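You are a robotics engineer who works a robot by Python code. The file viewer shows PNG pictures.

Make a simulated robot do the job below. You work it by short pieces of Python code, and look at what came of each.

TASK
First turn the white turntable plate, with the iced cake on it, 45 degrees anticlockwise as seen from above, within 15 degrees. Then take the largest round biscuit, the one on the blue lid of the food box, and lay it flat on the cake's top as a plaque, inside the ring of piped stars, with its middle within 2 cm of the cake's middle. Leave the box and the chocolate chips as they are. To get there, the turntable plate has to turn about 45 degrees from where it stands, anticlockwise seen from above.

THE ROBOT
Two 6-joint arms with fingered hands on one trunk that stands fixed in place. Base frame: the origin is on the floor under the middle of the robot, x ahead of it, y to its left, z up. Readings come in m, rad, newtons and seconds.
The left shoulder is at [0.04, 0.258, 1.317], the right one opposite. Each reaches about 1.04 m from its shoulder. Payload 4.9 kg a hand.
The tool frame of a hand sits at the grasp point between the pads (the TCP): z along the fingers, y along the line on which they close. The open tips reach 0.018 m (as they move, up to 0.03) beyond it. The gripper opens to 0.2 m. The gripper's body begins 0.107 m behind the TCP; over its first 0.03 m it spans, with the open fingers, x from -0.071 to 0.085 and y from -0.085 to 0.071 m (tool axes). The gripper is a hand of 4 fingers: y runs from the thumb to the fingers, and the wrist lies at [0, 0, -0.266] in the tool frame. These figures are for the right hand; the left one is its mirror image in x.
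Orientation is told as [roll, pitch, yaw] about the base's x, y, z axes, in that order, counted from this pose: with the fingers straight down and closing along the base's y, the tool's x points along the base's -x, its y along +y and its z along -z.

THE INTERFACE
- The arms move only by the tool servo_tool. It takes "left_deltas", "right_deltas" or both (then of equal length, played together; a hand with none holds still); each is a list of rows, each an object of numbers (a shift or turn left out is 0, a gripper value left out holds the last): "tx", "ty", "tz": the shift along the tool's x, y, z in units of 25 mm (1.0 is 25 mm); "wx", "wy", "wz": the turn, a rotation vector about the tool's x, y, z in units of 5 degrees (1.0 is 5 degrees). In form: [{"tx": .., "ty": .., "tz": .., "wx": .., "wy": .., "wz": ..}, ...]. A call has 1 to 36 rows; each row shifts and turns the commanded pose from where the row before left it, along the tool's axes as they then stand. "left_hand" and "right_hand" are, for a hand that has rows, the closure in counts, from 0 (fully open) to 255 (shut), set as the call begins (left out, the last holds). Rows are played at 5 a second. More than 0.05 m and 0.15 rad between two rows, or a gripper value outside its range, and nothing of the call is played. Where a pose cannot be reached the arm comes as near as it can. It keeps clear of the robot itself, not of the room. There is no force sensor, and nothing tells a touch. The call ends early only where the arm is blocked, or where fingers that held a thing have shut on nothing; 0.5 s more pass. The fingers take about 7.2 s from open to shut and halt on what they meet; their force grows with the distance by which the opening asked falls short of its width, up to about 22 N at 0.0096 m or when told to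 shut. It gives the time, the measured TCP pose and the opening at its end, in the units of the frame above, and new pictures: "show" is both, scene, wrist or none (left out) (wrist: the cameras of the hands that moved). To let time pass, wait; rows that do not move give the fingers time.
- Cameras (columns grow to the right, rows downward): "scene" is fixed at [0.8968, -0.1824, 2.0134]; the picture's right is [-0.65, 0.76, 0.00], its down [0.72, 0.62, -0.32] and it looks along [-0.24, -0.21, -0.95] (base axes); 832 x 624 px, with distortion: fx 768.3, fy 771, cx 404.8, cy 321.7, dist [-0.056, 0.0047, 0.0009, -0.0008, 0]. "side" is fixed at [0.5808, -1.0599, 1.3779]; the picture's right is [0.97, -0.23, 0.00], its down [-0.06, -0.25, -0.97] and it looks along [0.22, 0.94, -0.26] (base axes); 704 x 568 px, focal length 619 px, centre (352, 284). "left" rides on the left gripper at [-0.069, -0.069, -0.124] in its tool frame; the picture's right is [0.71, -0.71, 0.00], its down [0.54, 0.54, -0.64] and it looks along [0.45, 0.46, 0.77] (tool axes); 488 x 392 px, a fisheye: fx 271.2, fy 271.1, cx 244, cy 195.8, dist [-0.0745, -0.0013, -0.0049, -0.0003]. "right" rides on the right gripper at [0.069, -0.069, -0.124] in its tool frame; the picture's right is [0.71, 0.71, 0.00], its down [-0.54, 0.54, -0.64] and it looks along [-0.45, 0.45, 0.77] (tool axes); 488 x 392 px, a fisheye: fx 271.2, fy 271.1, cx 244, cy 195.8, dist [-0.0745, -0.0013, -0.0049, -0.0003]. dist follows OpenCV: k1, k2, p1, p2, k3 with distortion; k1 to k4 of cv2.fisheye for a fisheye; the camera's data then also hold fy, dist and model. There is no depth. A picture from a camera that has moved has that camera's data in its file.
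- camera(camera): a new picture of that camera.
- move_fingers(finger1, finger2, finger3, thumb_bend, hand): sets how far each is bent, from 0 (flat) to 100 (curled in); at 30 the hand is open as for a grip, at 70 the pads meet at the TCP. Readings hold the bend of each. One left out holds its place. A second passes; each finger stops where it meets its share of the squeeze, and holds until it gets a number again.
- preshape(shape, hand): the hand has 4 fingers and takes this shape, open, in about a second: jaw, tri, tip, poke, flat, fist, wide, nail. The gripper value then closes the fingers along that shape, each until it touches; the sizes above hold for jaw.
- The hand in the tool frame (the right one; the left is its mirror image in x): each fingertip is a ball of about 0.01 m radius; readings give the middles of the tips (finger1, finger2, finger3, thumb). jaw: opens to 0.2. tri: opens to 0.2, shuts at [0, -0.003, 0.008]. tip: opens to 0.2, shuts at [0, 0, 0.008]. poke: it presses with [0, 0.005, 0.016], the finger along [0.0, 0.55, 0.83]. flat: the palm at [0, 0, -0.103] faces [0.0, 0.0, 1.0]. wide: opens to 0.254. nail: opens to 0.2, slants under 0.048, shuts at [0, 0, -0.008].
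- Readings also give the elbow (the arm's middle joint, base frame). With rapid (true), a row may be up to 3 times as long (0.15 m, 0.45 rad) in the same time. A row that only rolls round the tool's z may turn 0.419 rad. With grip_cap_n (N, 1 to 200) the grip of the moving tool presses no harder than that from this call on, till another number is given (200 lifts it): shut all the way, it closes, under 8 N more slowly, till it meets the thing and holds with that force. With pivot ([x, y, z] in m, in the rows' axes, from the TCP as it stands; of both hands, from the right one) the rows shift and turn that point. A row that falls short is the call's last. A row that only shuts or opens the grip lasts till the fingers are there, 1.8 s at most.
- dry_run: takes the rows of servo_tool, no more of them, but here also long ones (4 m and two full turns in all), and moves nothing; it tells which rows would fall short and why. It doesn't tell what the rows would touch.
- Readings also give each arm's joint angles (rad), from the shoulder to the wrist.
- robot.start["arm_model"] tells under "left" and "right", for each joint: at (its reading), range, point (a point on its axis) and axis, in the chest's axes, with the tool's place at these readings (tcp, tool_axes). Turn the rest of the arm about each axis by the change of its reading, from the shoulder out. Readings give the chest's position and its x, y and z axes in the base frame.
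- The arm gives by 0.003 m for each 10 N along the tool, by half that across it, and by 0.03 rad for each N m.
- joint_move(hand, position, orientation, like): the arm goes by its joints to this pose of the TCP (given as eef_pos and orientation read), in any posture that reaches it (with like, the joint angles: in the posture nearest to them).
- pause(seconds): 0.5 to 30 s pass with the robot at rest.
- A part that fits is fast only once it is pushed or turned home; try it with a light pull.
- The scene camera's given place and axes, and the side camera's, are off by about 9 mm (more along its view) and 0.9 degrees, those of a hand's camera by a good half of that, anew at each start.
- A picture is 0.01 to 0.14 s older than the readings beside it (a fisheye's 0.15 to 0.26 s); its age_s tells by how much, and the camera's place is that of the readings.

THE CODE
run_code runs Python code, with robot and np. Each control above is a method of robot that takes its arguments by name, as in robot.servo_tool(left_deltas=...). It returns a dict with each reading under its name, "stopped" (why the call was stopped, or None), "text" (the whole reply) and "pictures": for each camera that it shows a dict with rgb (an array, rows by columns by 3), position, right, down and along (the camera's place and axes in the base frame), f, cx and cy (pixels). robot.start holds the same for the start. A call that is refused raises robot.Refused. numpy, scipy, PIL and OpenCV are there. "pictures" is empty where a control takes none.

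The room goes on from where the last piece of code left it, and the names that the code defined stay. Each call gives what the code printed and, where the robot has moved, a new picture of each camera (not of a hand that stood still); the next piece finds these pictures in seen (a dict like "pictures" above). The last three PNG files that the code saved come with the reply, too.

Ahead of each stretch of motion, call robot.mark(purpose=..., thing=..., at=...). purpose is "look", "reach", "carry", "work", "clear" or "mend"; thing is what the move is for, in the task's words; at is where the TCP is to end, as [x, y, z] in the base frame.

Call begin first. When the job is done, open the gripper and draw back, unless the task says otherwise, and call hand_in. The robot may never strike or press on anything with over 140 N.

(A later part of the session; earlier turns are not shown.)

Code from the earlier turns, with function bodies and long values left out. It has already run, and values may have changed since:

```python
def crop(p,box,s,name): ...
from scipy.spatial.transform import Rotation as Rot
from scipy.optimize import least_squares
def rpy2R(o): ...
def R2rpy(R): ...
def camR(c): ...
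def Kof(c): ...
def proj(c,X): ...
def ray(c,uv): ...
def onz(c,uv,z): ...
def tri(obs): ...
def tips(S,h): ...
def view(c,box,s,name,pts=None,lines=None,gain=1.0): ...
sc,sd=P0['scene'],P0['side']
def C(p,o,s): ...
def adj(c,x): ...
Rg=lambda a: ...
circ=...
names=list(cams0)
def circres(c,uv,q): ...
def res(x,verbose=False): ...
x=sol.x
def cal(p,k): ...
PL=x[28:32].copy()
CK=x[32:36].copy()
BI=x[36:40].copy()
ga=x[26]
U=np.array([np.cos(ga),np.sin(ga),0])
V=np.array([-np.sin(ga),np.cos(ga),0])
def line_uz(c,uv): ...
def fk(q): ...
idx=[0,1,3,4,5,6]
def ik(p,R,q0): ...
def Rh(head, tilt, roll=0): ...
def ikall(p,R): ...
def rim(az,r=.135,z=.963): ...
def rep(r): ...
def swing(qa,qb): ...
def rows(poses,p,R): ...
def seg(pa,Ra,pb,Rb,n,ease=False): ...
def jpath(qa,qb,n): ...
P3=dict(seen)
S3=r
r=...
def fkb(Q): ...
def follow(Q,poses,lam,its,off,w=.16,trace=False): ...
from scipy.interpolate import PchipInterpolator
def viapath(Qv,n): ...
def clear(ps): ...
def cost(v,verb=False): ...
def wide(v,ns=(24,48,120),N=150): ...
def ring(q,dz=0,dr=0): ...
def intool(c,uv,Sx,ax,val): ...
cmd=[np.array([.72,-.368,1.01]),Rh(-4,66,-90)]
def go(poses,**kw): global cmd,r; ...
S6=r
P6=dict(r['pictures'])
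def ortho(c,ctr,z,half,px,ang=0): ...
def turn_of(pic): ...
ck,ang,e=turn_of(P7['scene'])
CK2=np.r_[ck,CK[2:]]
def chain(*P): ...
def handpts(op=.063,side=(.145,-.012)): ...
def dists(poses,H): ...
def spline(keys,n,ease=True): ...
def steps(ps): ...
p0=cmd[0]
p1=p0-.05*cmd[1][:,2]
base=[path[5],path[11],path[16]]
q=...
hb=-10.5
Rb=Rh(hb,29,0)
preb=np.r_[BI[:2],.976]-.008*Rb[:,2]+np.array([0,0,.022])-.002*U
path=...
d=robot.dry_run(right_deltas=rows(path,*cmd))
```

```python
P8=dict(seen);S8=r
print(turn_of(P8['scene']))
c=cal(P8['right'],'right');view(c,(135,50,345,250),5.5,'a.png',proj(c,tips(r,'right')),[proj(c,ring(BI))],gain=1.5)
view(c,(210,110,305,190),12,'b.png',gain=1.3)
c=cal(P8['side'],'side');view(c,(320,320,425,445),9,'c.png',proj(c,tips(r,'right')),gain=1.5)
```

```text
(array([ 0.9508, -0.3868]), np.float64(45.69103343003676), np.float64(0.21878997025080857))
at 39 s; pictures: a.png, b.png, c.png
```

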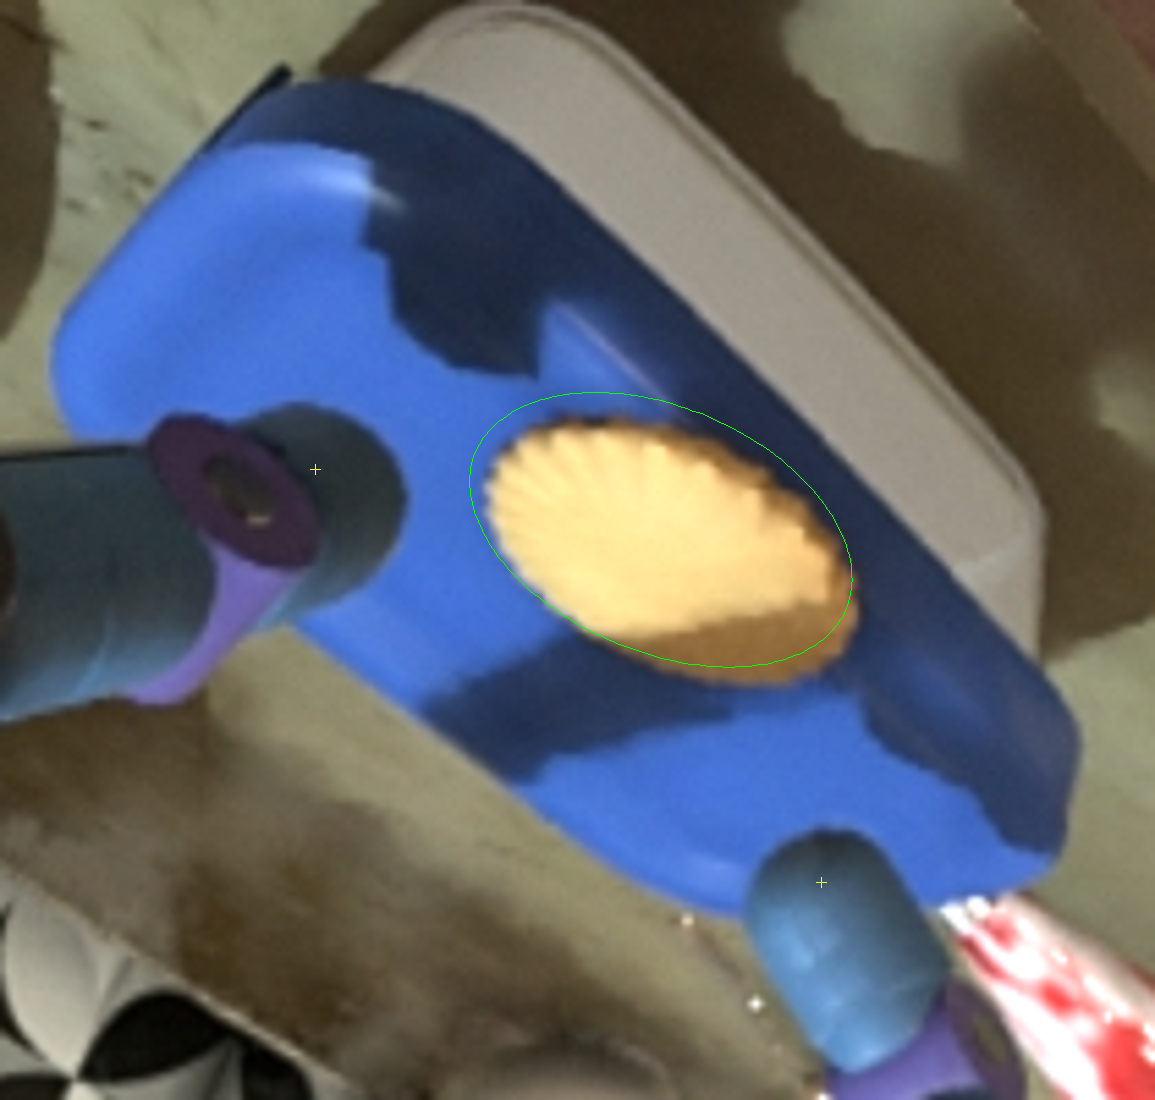

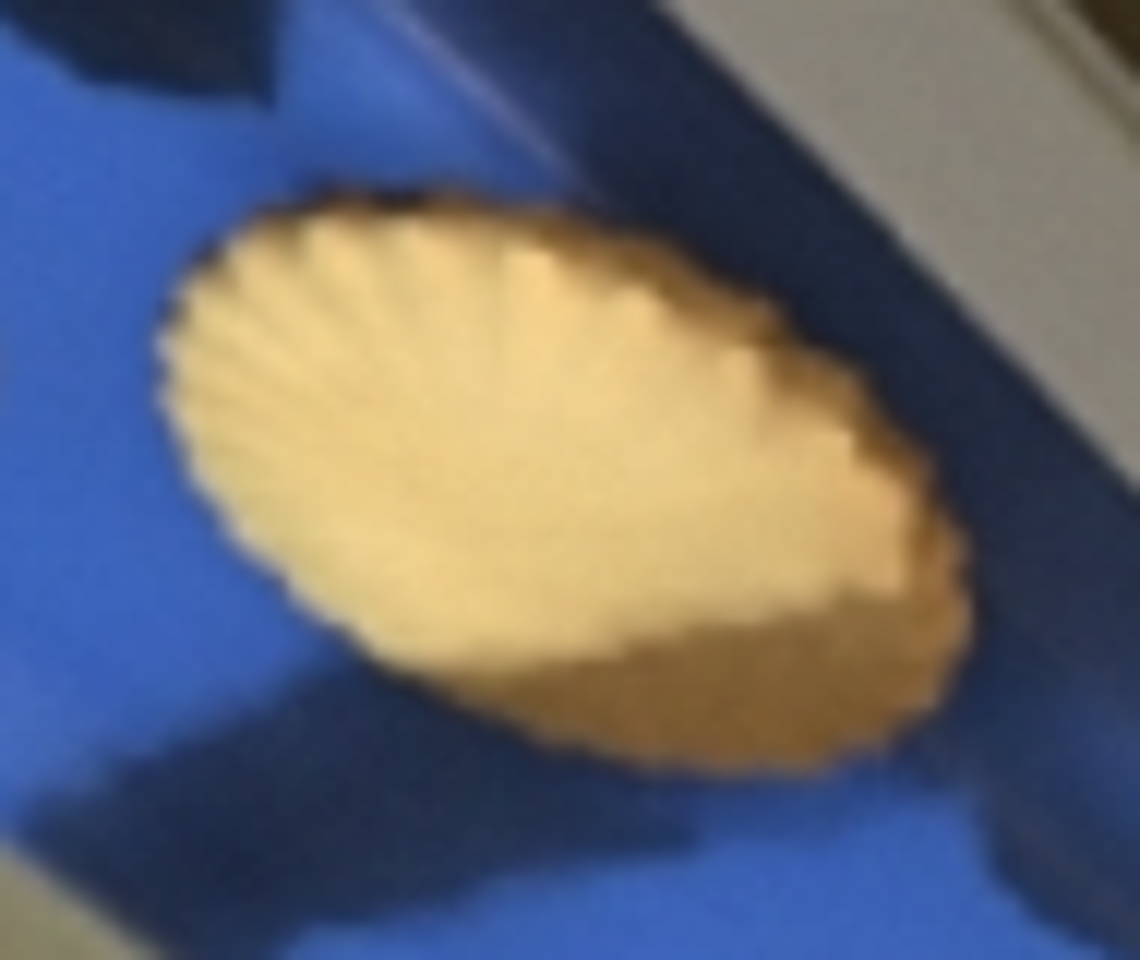

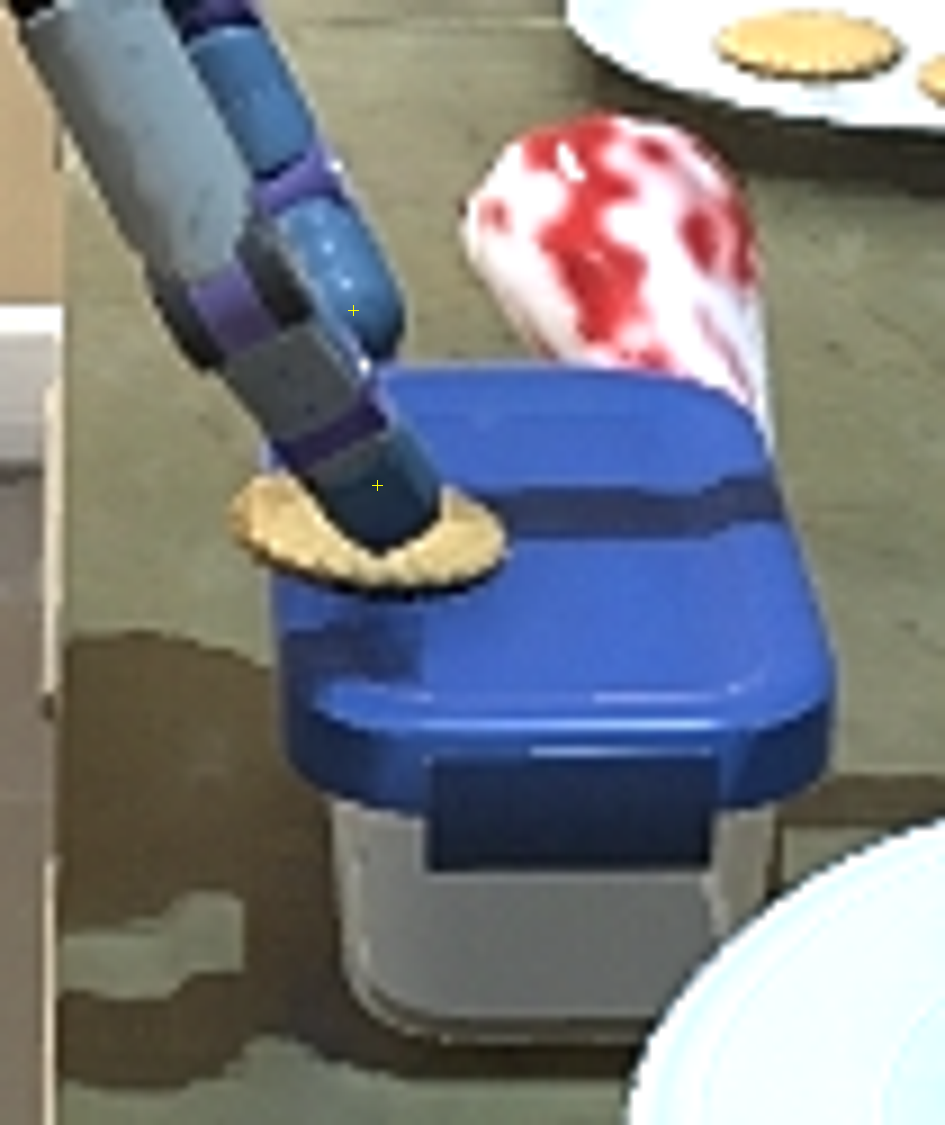

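```python
def disc(b,dz=0,dr=0,n=721):
    t=np.linspace(0,2*np.pi,n);R=Rot.from_rotvec(V*b[4]+U*b[5]).as_matrix()
    return b[:3]+np.c_[(b[3]+dr)*np.cos(t),(b[3]+dr)*np.sin(t),dz+0*t]@R.T
def cres(c,uv,X):
    W=proj(c,X);out=[]
    for u in uv:
        i=np.argmin(((W[:-1]+W[1:])/2-u)**2@[1,1]);e=W[i+1]-W[i];e/=np.linalg.norm(e);out.append(e[0]*(u-W[i])[1]-e[1]*(u-W[i])[0])
    return np.array(out)
top8=C([(160,350),(190,480),(290,590),(400,672),(550,745),(700,775),(830,768),(920,715),(950,620),(912,520),(850,435),(760,350),(645,290),(540,250),(420,218),(320,220),(235,245)],(210,110),12)
bot8=C([(330,183),(450,187),(560,205),(670,240),(770,298),(860,375),(930,462),(968,550)],(210,110),12)
tip2=[(P8,tips(S8,'right')[3],C((305,505),(135,50),5.5)),(P8,tips(S8,'right')[1],C((828,908),(135,50),5.5)),
      (P3,tips(S3,'right')[3],C((262,582),(130,0),4)),(P3,tips(S3,'right')[1],C((608,856),(130,0),4)),
      (P6,tips(S6,'right')[3],C((302,449),(100,0),3)),(P6,tips(S6,'right')[1],C((533,630),(100,0),3)),(P6,tips(S6,'right')[0],C((1003,156),(100,0),3))]
pl3=C([(186,789),(768,254),(730,305),(700,335),(250,740),(300,700)],(130,0),4);pl3b=C([(330,508),(410,420),(500,340),(600,268)],(130,0),4)
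pl6=C([(262,738),(885,286),(850,325),(815,358),(330,705),(400,670)],(100,0),3);pl6b=C([(300,580),(400,490),(520,398),(650,315)],(100,0),3)
xb=x.copy();circ.pop('bis') if 'bis' in circ else None
bsc=C([(449,460),(480,378),(570,339),(650,374),(683,460),(650,543),(566,581),(482,545)],(380,500),6)
bsd=C([(125,262),(165,215),(265,200),(360,210),(450,245),(497,300),(455,343),(360,360),(260,345),(170,310)],(335,355),12)
n0=len(x)
def res2(y,vb=False):
    r_=[res(y[:n0]),(y[36:40]-xb[36:40])];b=y[n0:n0+6];th=y[n0+6];k=y[12:18]
    parts=[cres(adj(sc,y[:6]),bsc,disc(b))/.4,cres(adj(sd,y[6:12]),bsd,disc(b))/.4,cres(adj(P8['right'],k),top8,disc(b)),cres(adj(P8['right'],k),bot8,disc(b,-th)),
      np.concatenate([proj(adj(P['right'],k),X)[0]-u for P,X,u in tip2])/2,
      cres(adj(P3['right'],k),pl3,ring(y[28:32]))/1.5,cres(adj(P6['right'],k),pl6,ring(y[28:32]))/1.5]
    if vb:[print(np.round(p,1)) for p in parts]
    return np.concatenate(r_+parts)
s2=least_squares(res2,np.r_[x,BI,.1,0,.004],x_scale=.01,loss='soft_l1');y=s2.x;res2(y,True)
print(y[:24].reshape(4,6));print(y[28:36]);B2=y[n0:n0+6];print('biscuit',B2,np.degrees(B2[4:]),'th',y[-1],B2[:3]@U,B2[:3]@V)
CAL2={k:y[6*i:6*i+6].copy() for i,k in enumerate(names)}
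c8=adj(P8['right'],CAL2['right']);sc2=adj(sc,CAL2['scene']);sd2=adj(sd,CAL2['side'])
def edge(a,b):
    p1,d1=line_uz(*a);p2,d2=line_uz(*b);t=np.linalg.solve(np.c_[d1,-d2],p2-p1);return p1+t[0]*d1
print('near top edge',edge((sc2,C((540,305),(380,500),6)),(c8,C((480,85),(210,110),12))))
print('near low edge',edge((sc2,C((540,305),(380,500),6)),(c8,C((900,240),(210,110),12))))
print('far top edge',edge((sc2,C((215,615),(380,500),6)),(c8,C((420,720),(135,50),5.5))))
print('recess u',onz(sc2,C([(440,322),(680,640),(490,290),(730,600),(310,580)],(380,500),6),.966)@U)
view(c8,(135,50,345,250),5.5,'a.png',proj(c8,tips(S8,'right')),[proj(c8,disc(B2)),proj(c8,disc(B2,-y[-1]))],gain=1.5)
```

```text
[ 0.1 -0.5 -0.1  1.   0.1 -1.  -0.4  0.6]
[1.3 0.5 0.  0.2 0.  0.9 0.5 0.9 0.3 0.4]
[-0.4  0.3  0.   0.1  0.2 -0.3 -0.4 -0.6 -0.2 -0.3 -0.1  0.3 -0.3 -0.5
 -0.1 -0.4 -0.5]
[-0.5 -0.9 -0.3  0.4  0.4  0.3  0.2  0.2]
[ 0.8 -1.2 -0.8 -0.8 -0.3  0.1 -1.3 -1.4  0.3  1.1 -0.7 -0.3 -0.4  1.1]
[ 0.2  0.1  0.5  0.4 -0.8 -0.4]
[ 0.4  0.  -0.8 -0.7 -1.4  0.2]
[[-0.0222  0.0067  0.0014 -0.0004  0.0002 -0.0051]
 [-0.0064 -0.0138  0.0075 -0.0013 -0.0012 -0.0005]
 [-0.0039 -0.0028 -0.009  -0.0003 -0.0009 -0.0093]
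 [-0.0046 -0.006  -0.0006  0.001  -0.0018  0.0077]]
[ 0.9411 -0.3998  0.9691  0.1388  0.9581 -0.3981  1.035   0.0754]
biscuit [ 0.8256 -0.1338  0.9707  0.0253  0.1061  0.0208] [6.08   1.1892] th 0.0031466184151532064 0.8356031266208354 0.035978899086325435
near top edge [0.8191 0.9647]
near low edge [0.8179 0.9509]
far top edge [0.9154 0.9649]
recess u [0.839  0.8391 0.826  0.8254 0.8947]
at 39 s; pictures: a.png
```

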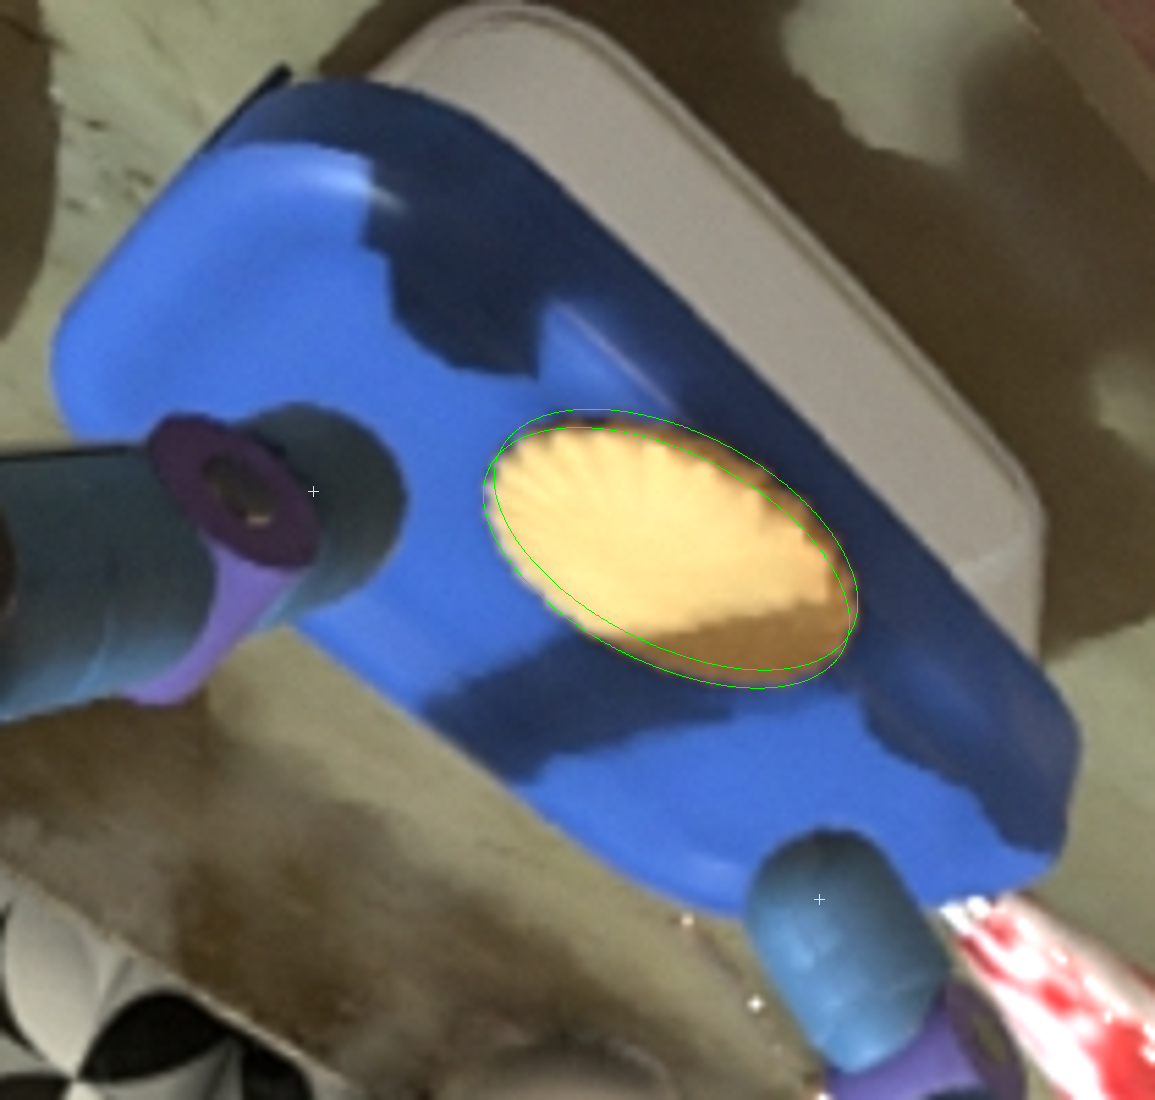

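```python
mid=np.r_[B2[:2],.9757]+.0003*U
gb=mid-.0082*Rb[:,2]
down=seg(*cmd,gb,Rb,6,True)
d=robot.dry_run(right_deltas=rows(down,*cmd));print(d['text'])
if 'every row is in reach' in d['text']:
    robot.mark(purpose='reach',thing='largest round biscuit',at=gb.tolist())
    go(down,right_hand=180)
def snap(k): return adj(robot.camera(camera=k)['pictures'][k],CAL2[k])
c=snap('right');view(c,(160,90,340,260),6,'a.png',proj(c,tips(r,'right')),[proj(c,disc(B2))],gain=1.6)
c=snap('side');view(c,(320,330,425,445),9,'b.png',proj(c,tips(r,'right')),gain=1.5)
```

```text
every row is in reach
right fingertips at the last pose, as now bent (base frame): [[0.69, -0.11, 0.923], [0.834, -0.093, 0.974], [0.941, -0.156, 1.065], [0.818, -0.176, 0.975]]
None t 40.0 pos [0.8217, -0.1354, 0.9844] ori [0.001, -0.506, -0.184] w 0.0586 bend [0.0, 59.0, 0.0, 58.0] 
 tips [[0.1437, -0.0003, -0.0111], [-0.0003, 0.0383, 0.0079], [-0.1436, 0.0, -0.0113], [0.0, -0.039, 0.008]] 
 q [0.792, -0.267, 0.0, 1.175, 0.216, -1.798, -0.738]
[[ 0.6928 -0.1117  0.9245]
 [ 0.8327 -0.0985  0.9777]
 [ 0.9398 -0.1574  1.0639]
 [ 0.8184 -0.1744  0.9774]]
 off by [-0.0003 -0.0022  0.0015] [ 0.0009 -0.     -0.0003]
at 40 s; pictures: scene, right, side, a.png, b.png
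```

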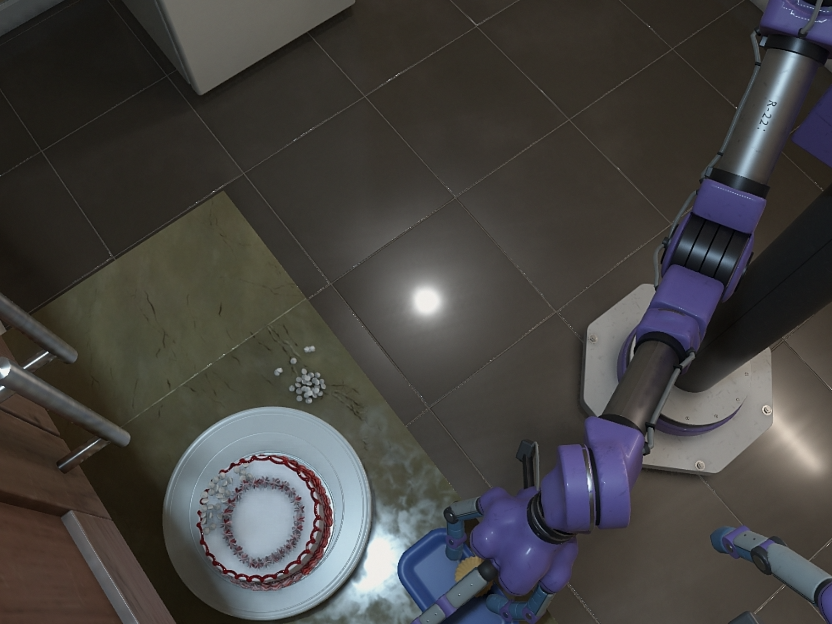

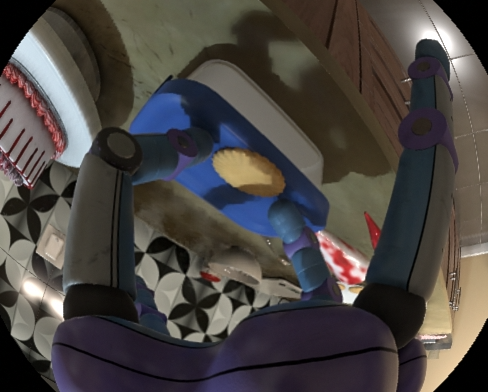

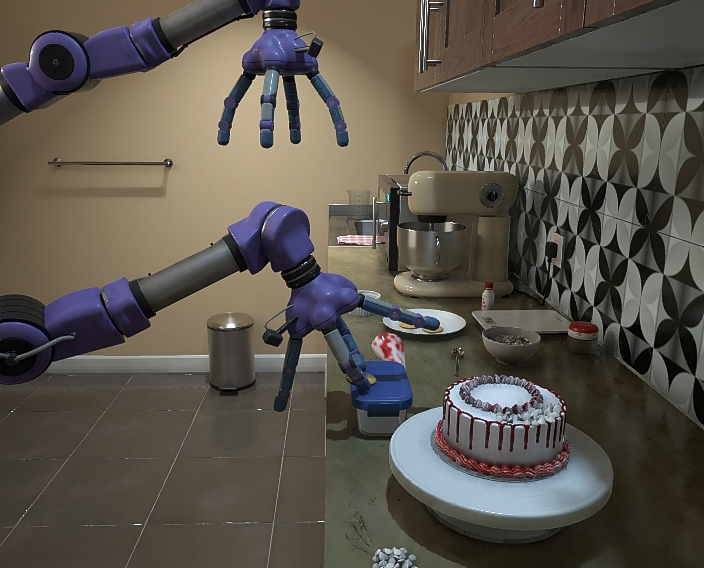

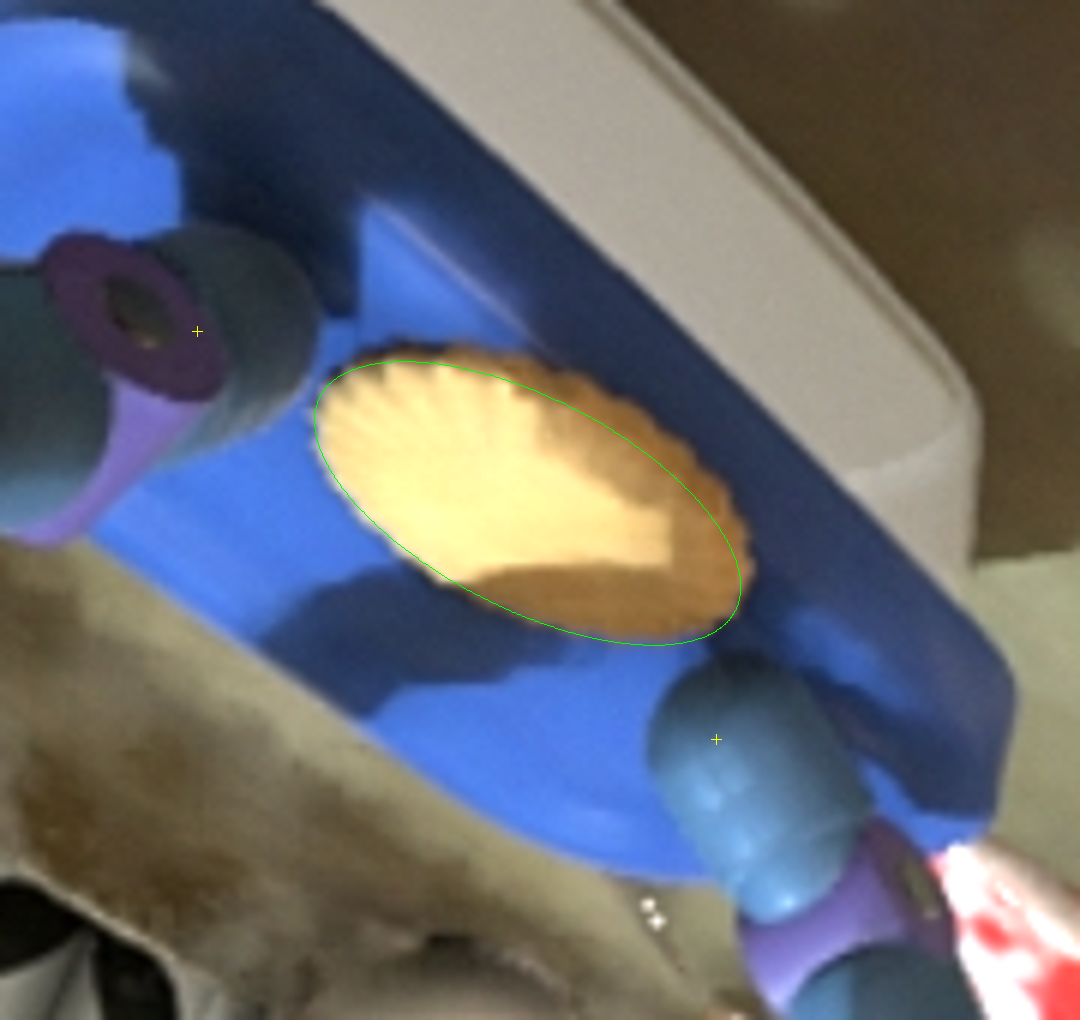

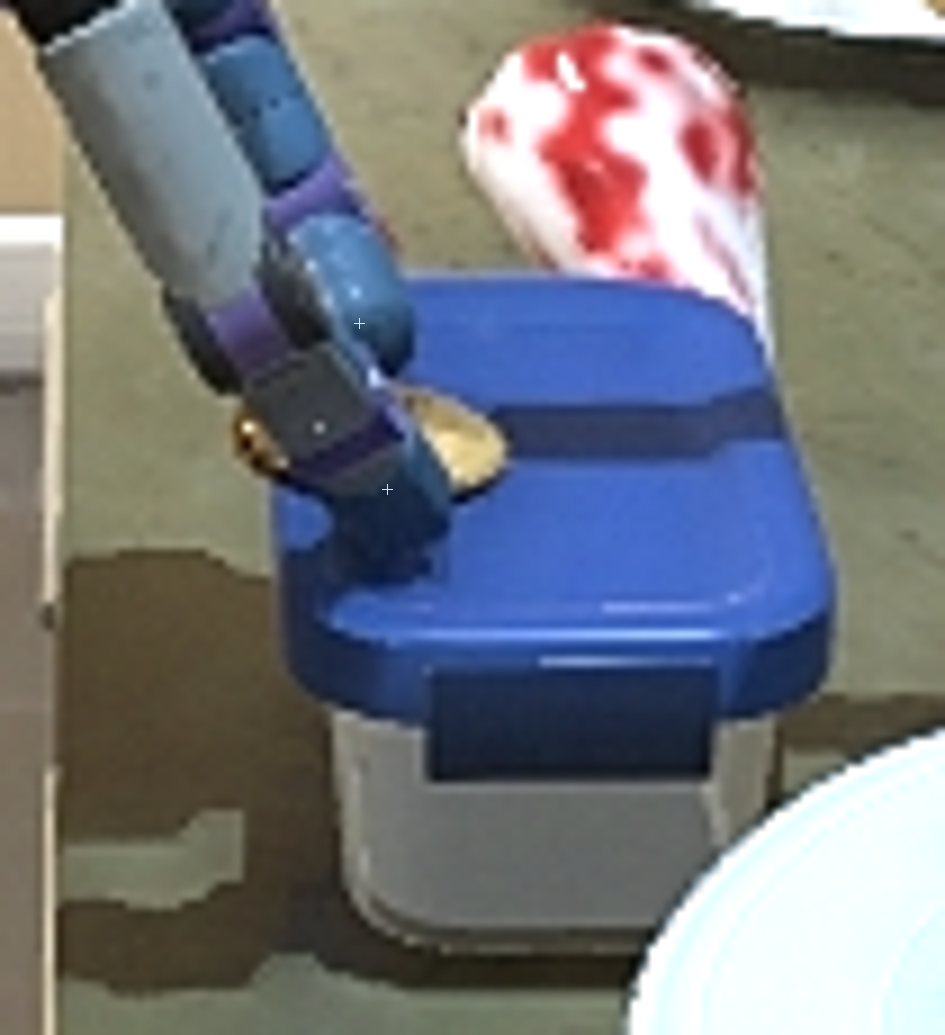

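```python
P9=dict(seen);S9=r
print('fk',fk(np.array(r['right_joint angles']))[0]-cmd[0])
gb2=gb+np.array([.0004,.002,-.0028])
robot.mark(purpose='reach',thing='largest round biscuit',at=gb2.tolist())
go(seg(*cmd,gb2,Rb,2));print('fk',fk(np.array(r['right_joint angles']))[0]-cmd[0])
c=snap('right');view(c,(160,90,340,260),6,'a.png',proj(c,tips(r,'right')),[proj(c,disc(B2))],gain=1.6)
c=snap('side');view(c,(320,330,425,445),9,'b.png',proj(c,tips(r,'right')),gain=1.5)
```

```text
fk [-0.0009 -0.0018  0.0003]
None t 41.1 pos [0.821, -0.1326, 0.9831] ori [-0.006, -0.511, -0.182] w 0.0579 bend [0.0, 59.0, 0.0, 58.0] 
 tips [[0.1437, -0.0003, -0.0111], [-0.0014, 0.0385, 0.0078], [-0.1436, 0.0, -0.0113], [0.0, -0.039, 0.008]] 
 q [0.792, -0.272, 0.0, 1.171, 0.204, -1.792, -0.738]
[[ 0.6923 -0.1092  0.9225]
 [ 0.833  -0.0957  0.9768]
 [ 0.9388 -0.1542  1.0632]
 [ 0.8177 -0.1717  0.9763]]
 off by [-0.0014 -0.0014  0.003 ] [-0.006  -0.0038 -0.0017]
fk [-0.001  -0.0018  0.0025]
at 41 s; pictures: scene, side, a.png, b.png
```

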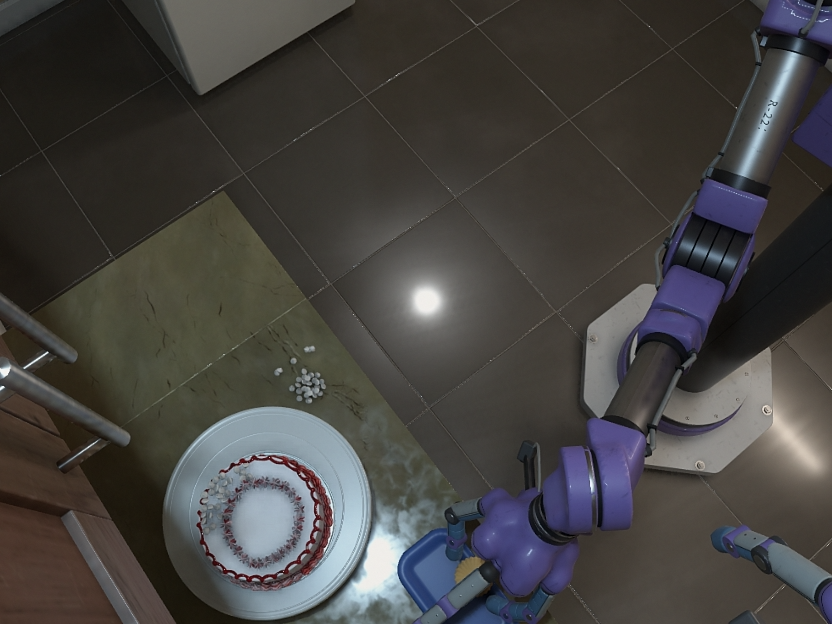

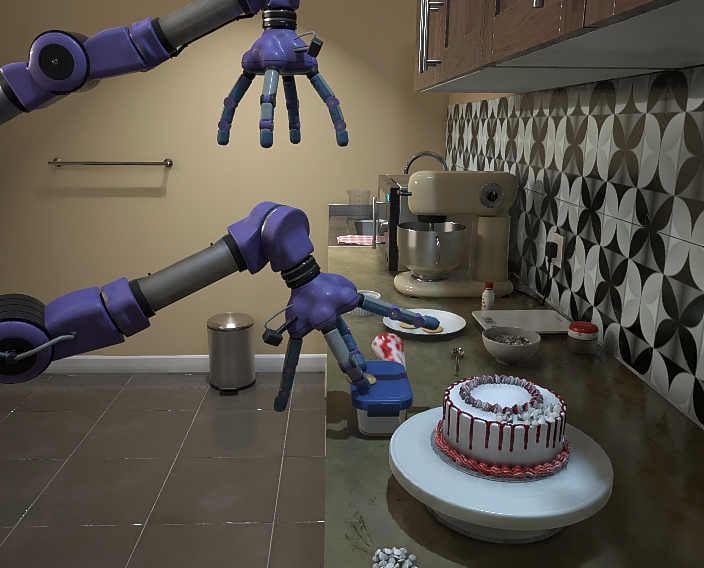

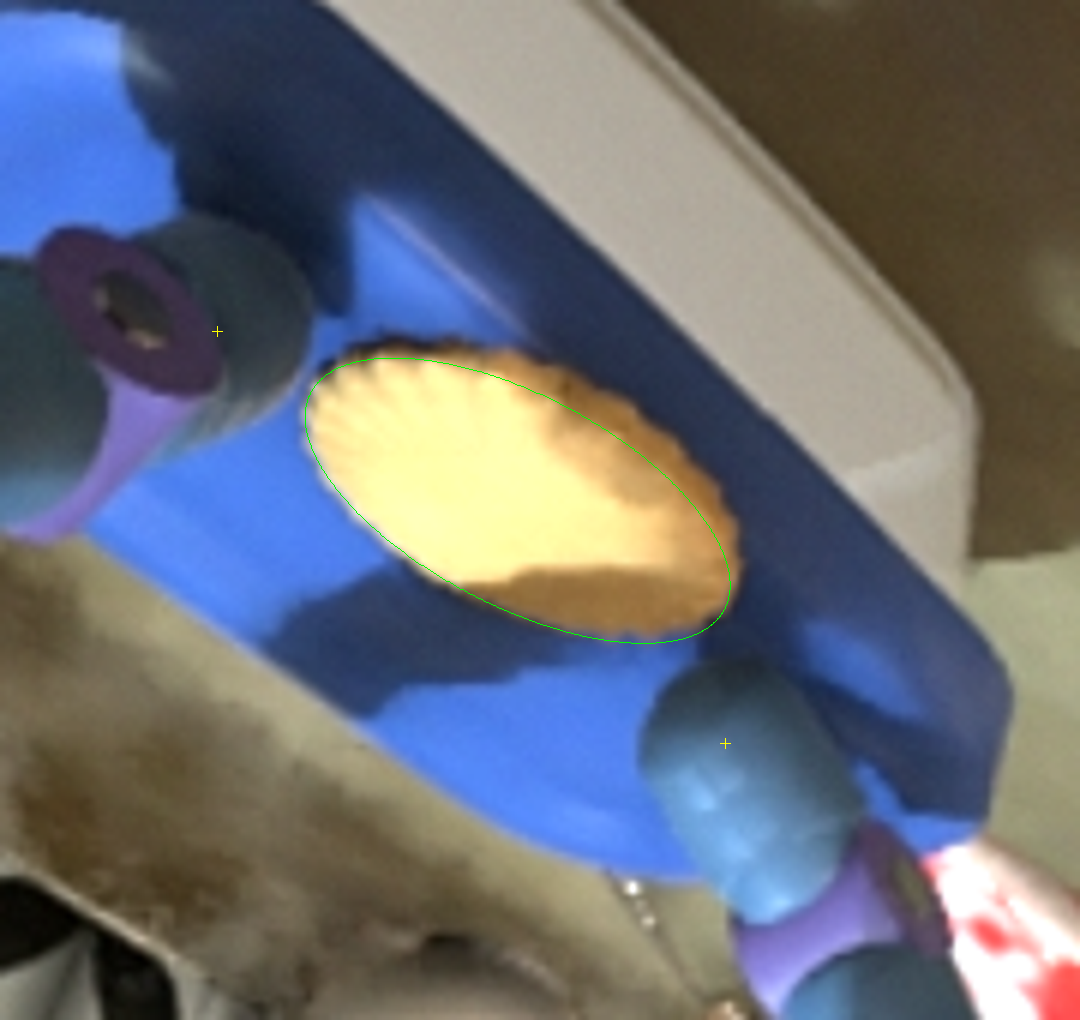

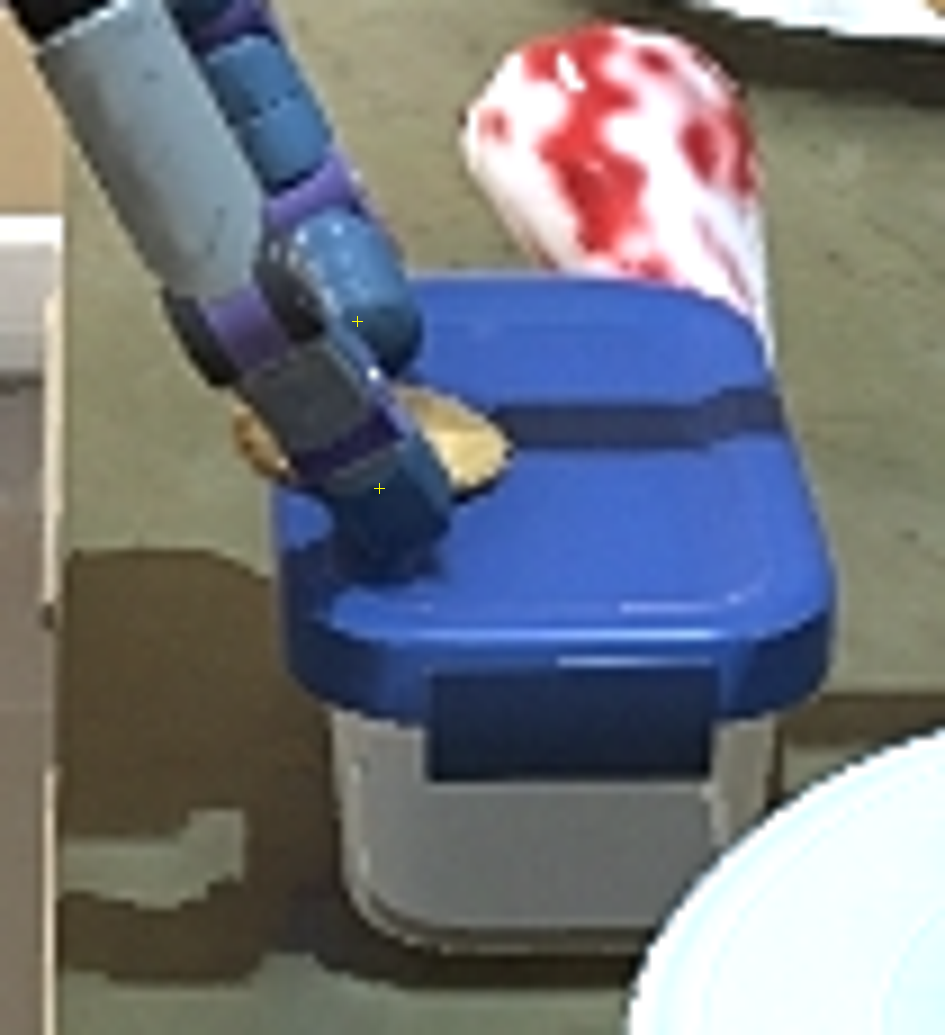

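```python
gb3=gb2+np.array([-.0004,-.0003,.0017])
go([(gb3,Rb)]*5,right_hand=209,grip_cap_n=5);print('fk',fk(np.array(r['right_joint angles']))[0]-cmd[0])
c=snap('right');view(c,(160,90,340,260),6,'a.png',proj(c,tips(r,'right')),[proj(c,disc(B2))],gain=1.6)
c=snap('side');view(c,(320,330,425,445),9,'b.png',proj(c,tips(r,'right')),gain=1.5)
```

```text
None t 42.8 pos [0.8219, -0.1324, 0.9829] ori [0.001, -0.51, -0.183] w 0.0488 bend [21.0, 62.0, 17.0, 60.0] 
 tips [[0.1231, 0.0002, 0.0033], [-0.0009, 0.0299, 0.007], [-0.1256, -0.0002, 0.0022], [-0.0001, -0.0324, 0.0072]] 
 q [0.794, -0.271, 0.0, 1.168, 0.209, -1.792, -0.738]
[[ 0.7179 -0.1129  0.9199]
 [ 0.8315 -0.1038  0.9773]
 [ 0.9307 -0.1527  1.0423]
 [ 0.8196 -0.1649  0.9766]]
 off by [-0.0001 -0.0009  0.0011] [ 0.0002 -0.0039  0.0007]
fk [-0.0002 -0.0008  0.0006]
at 43 s; pictures: scene, right, side, a.png, b.png
```

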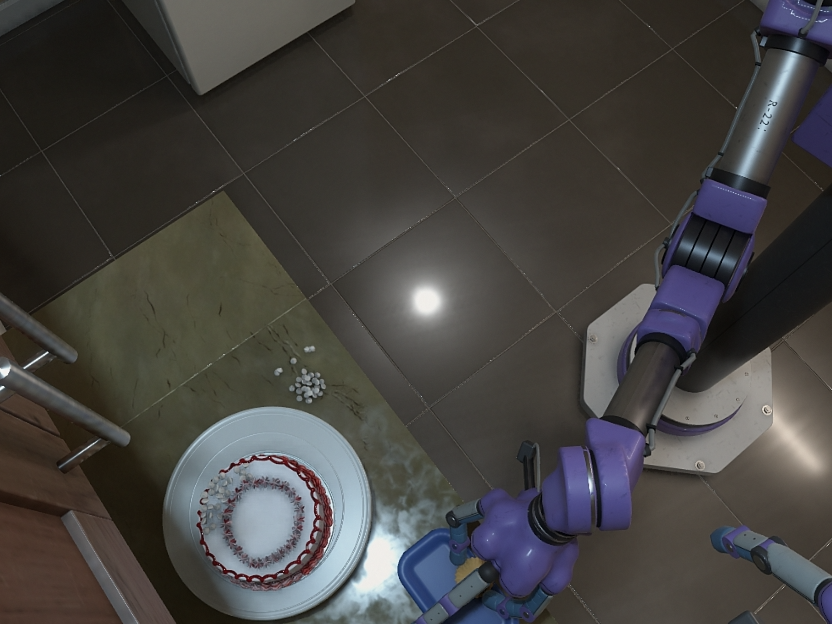

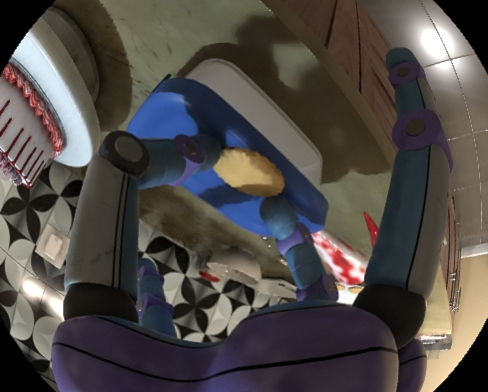

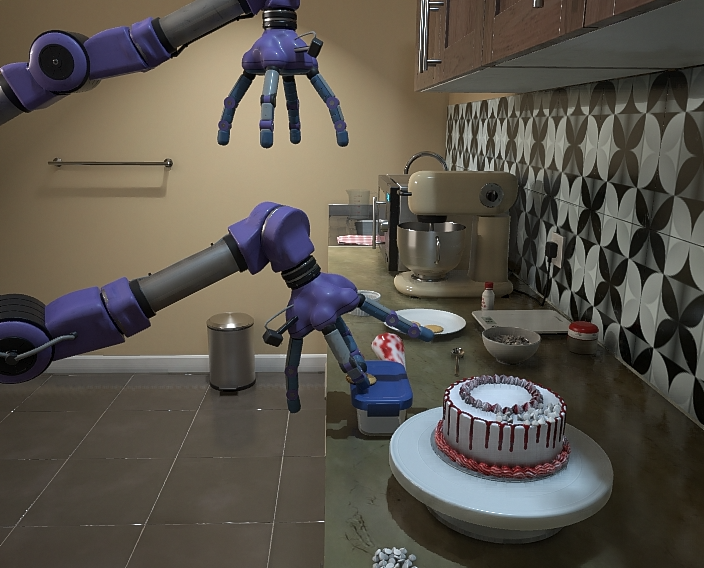

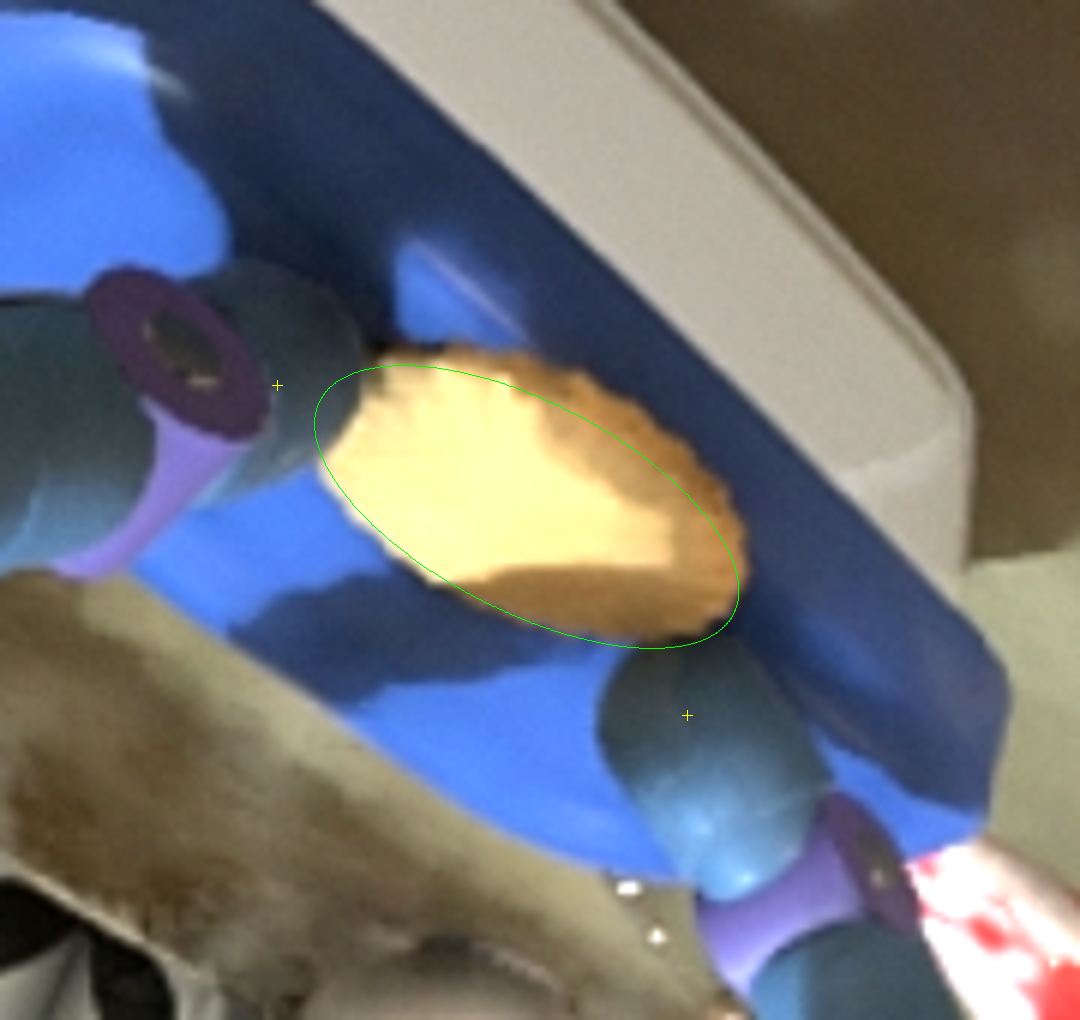

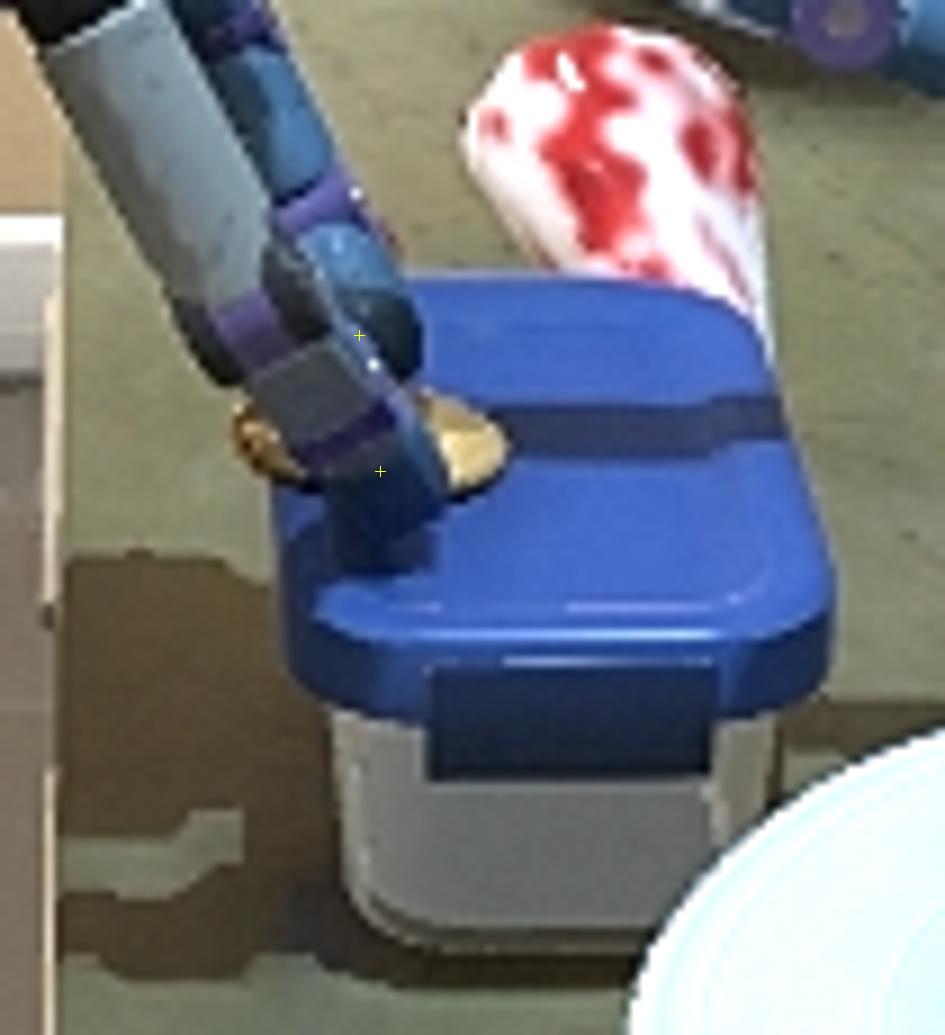

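```python
S10=r;P10=dict(seen)
up=gb3+np.array([0,0,.012])
robot.mark(purpose='carry',thing='largest round biscuit',at=up.tolist())
go(seg(*cmd,up,Rb,5,True))
c=snap('right');view(c,(160,90,340,260),6,'a.png',proj(c,tips(r,'right')),[proj(c,disc(B2))],gain=1.6)
c=snap('side');view(c,(320,330,425,445),9,'b.png',proj(c,tips(r,'right')),gain=1.5)
```

```text
stopped in row 5 (right hand): the held thing left the tool; the commanded pose is now the measured one t 44.4 pos [0.8223, -0.1315, 0.9926] ori [0.003, -0.508, -0.185] w 0.0396 bend [0.0, 64.0, 0.0, 62.0] 
 tips [[0.143, -0.0004, -0.0114], [0.0005, 0.0246, 0.0058], [-0.1422, -0.0002, -0.0092], [0.0002, -0.0275, 0.0078]] 
 q [0.805, -0.272, 0.0, 1.178, 0.225, -1.819, -0.728]
[[ 0.694  -0.1079  0.933 ]
 [ 0.8291 -0.1077  0.9874]
 [ 0.94   -0.1538  1.0698]
 [ 0.8208 -0.1592  0.9856]]
 off by [ 0.0003 -0.     -0.0012] [ 0.0022 -0.0023 -0.0003]
at 44 s; pictures: scene, right, side, a.png, b.png
```

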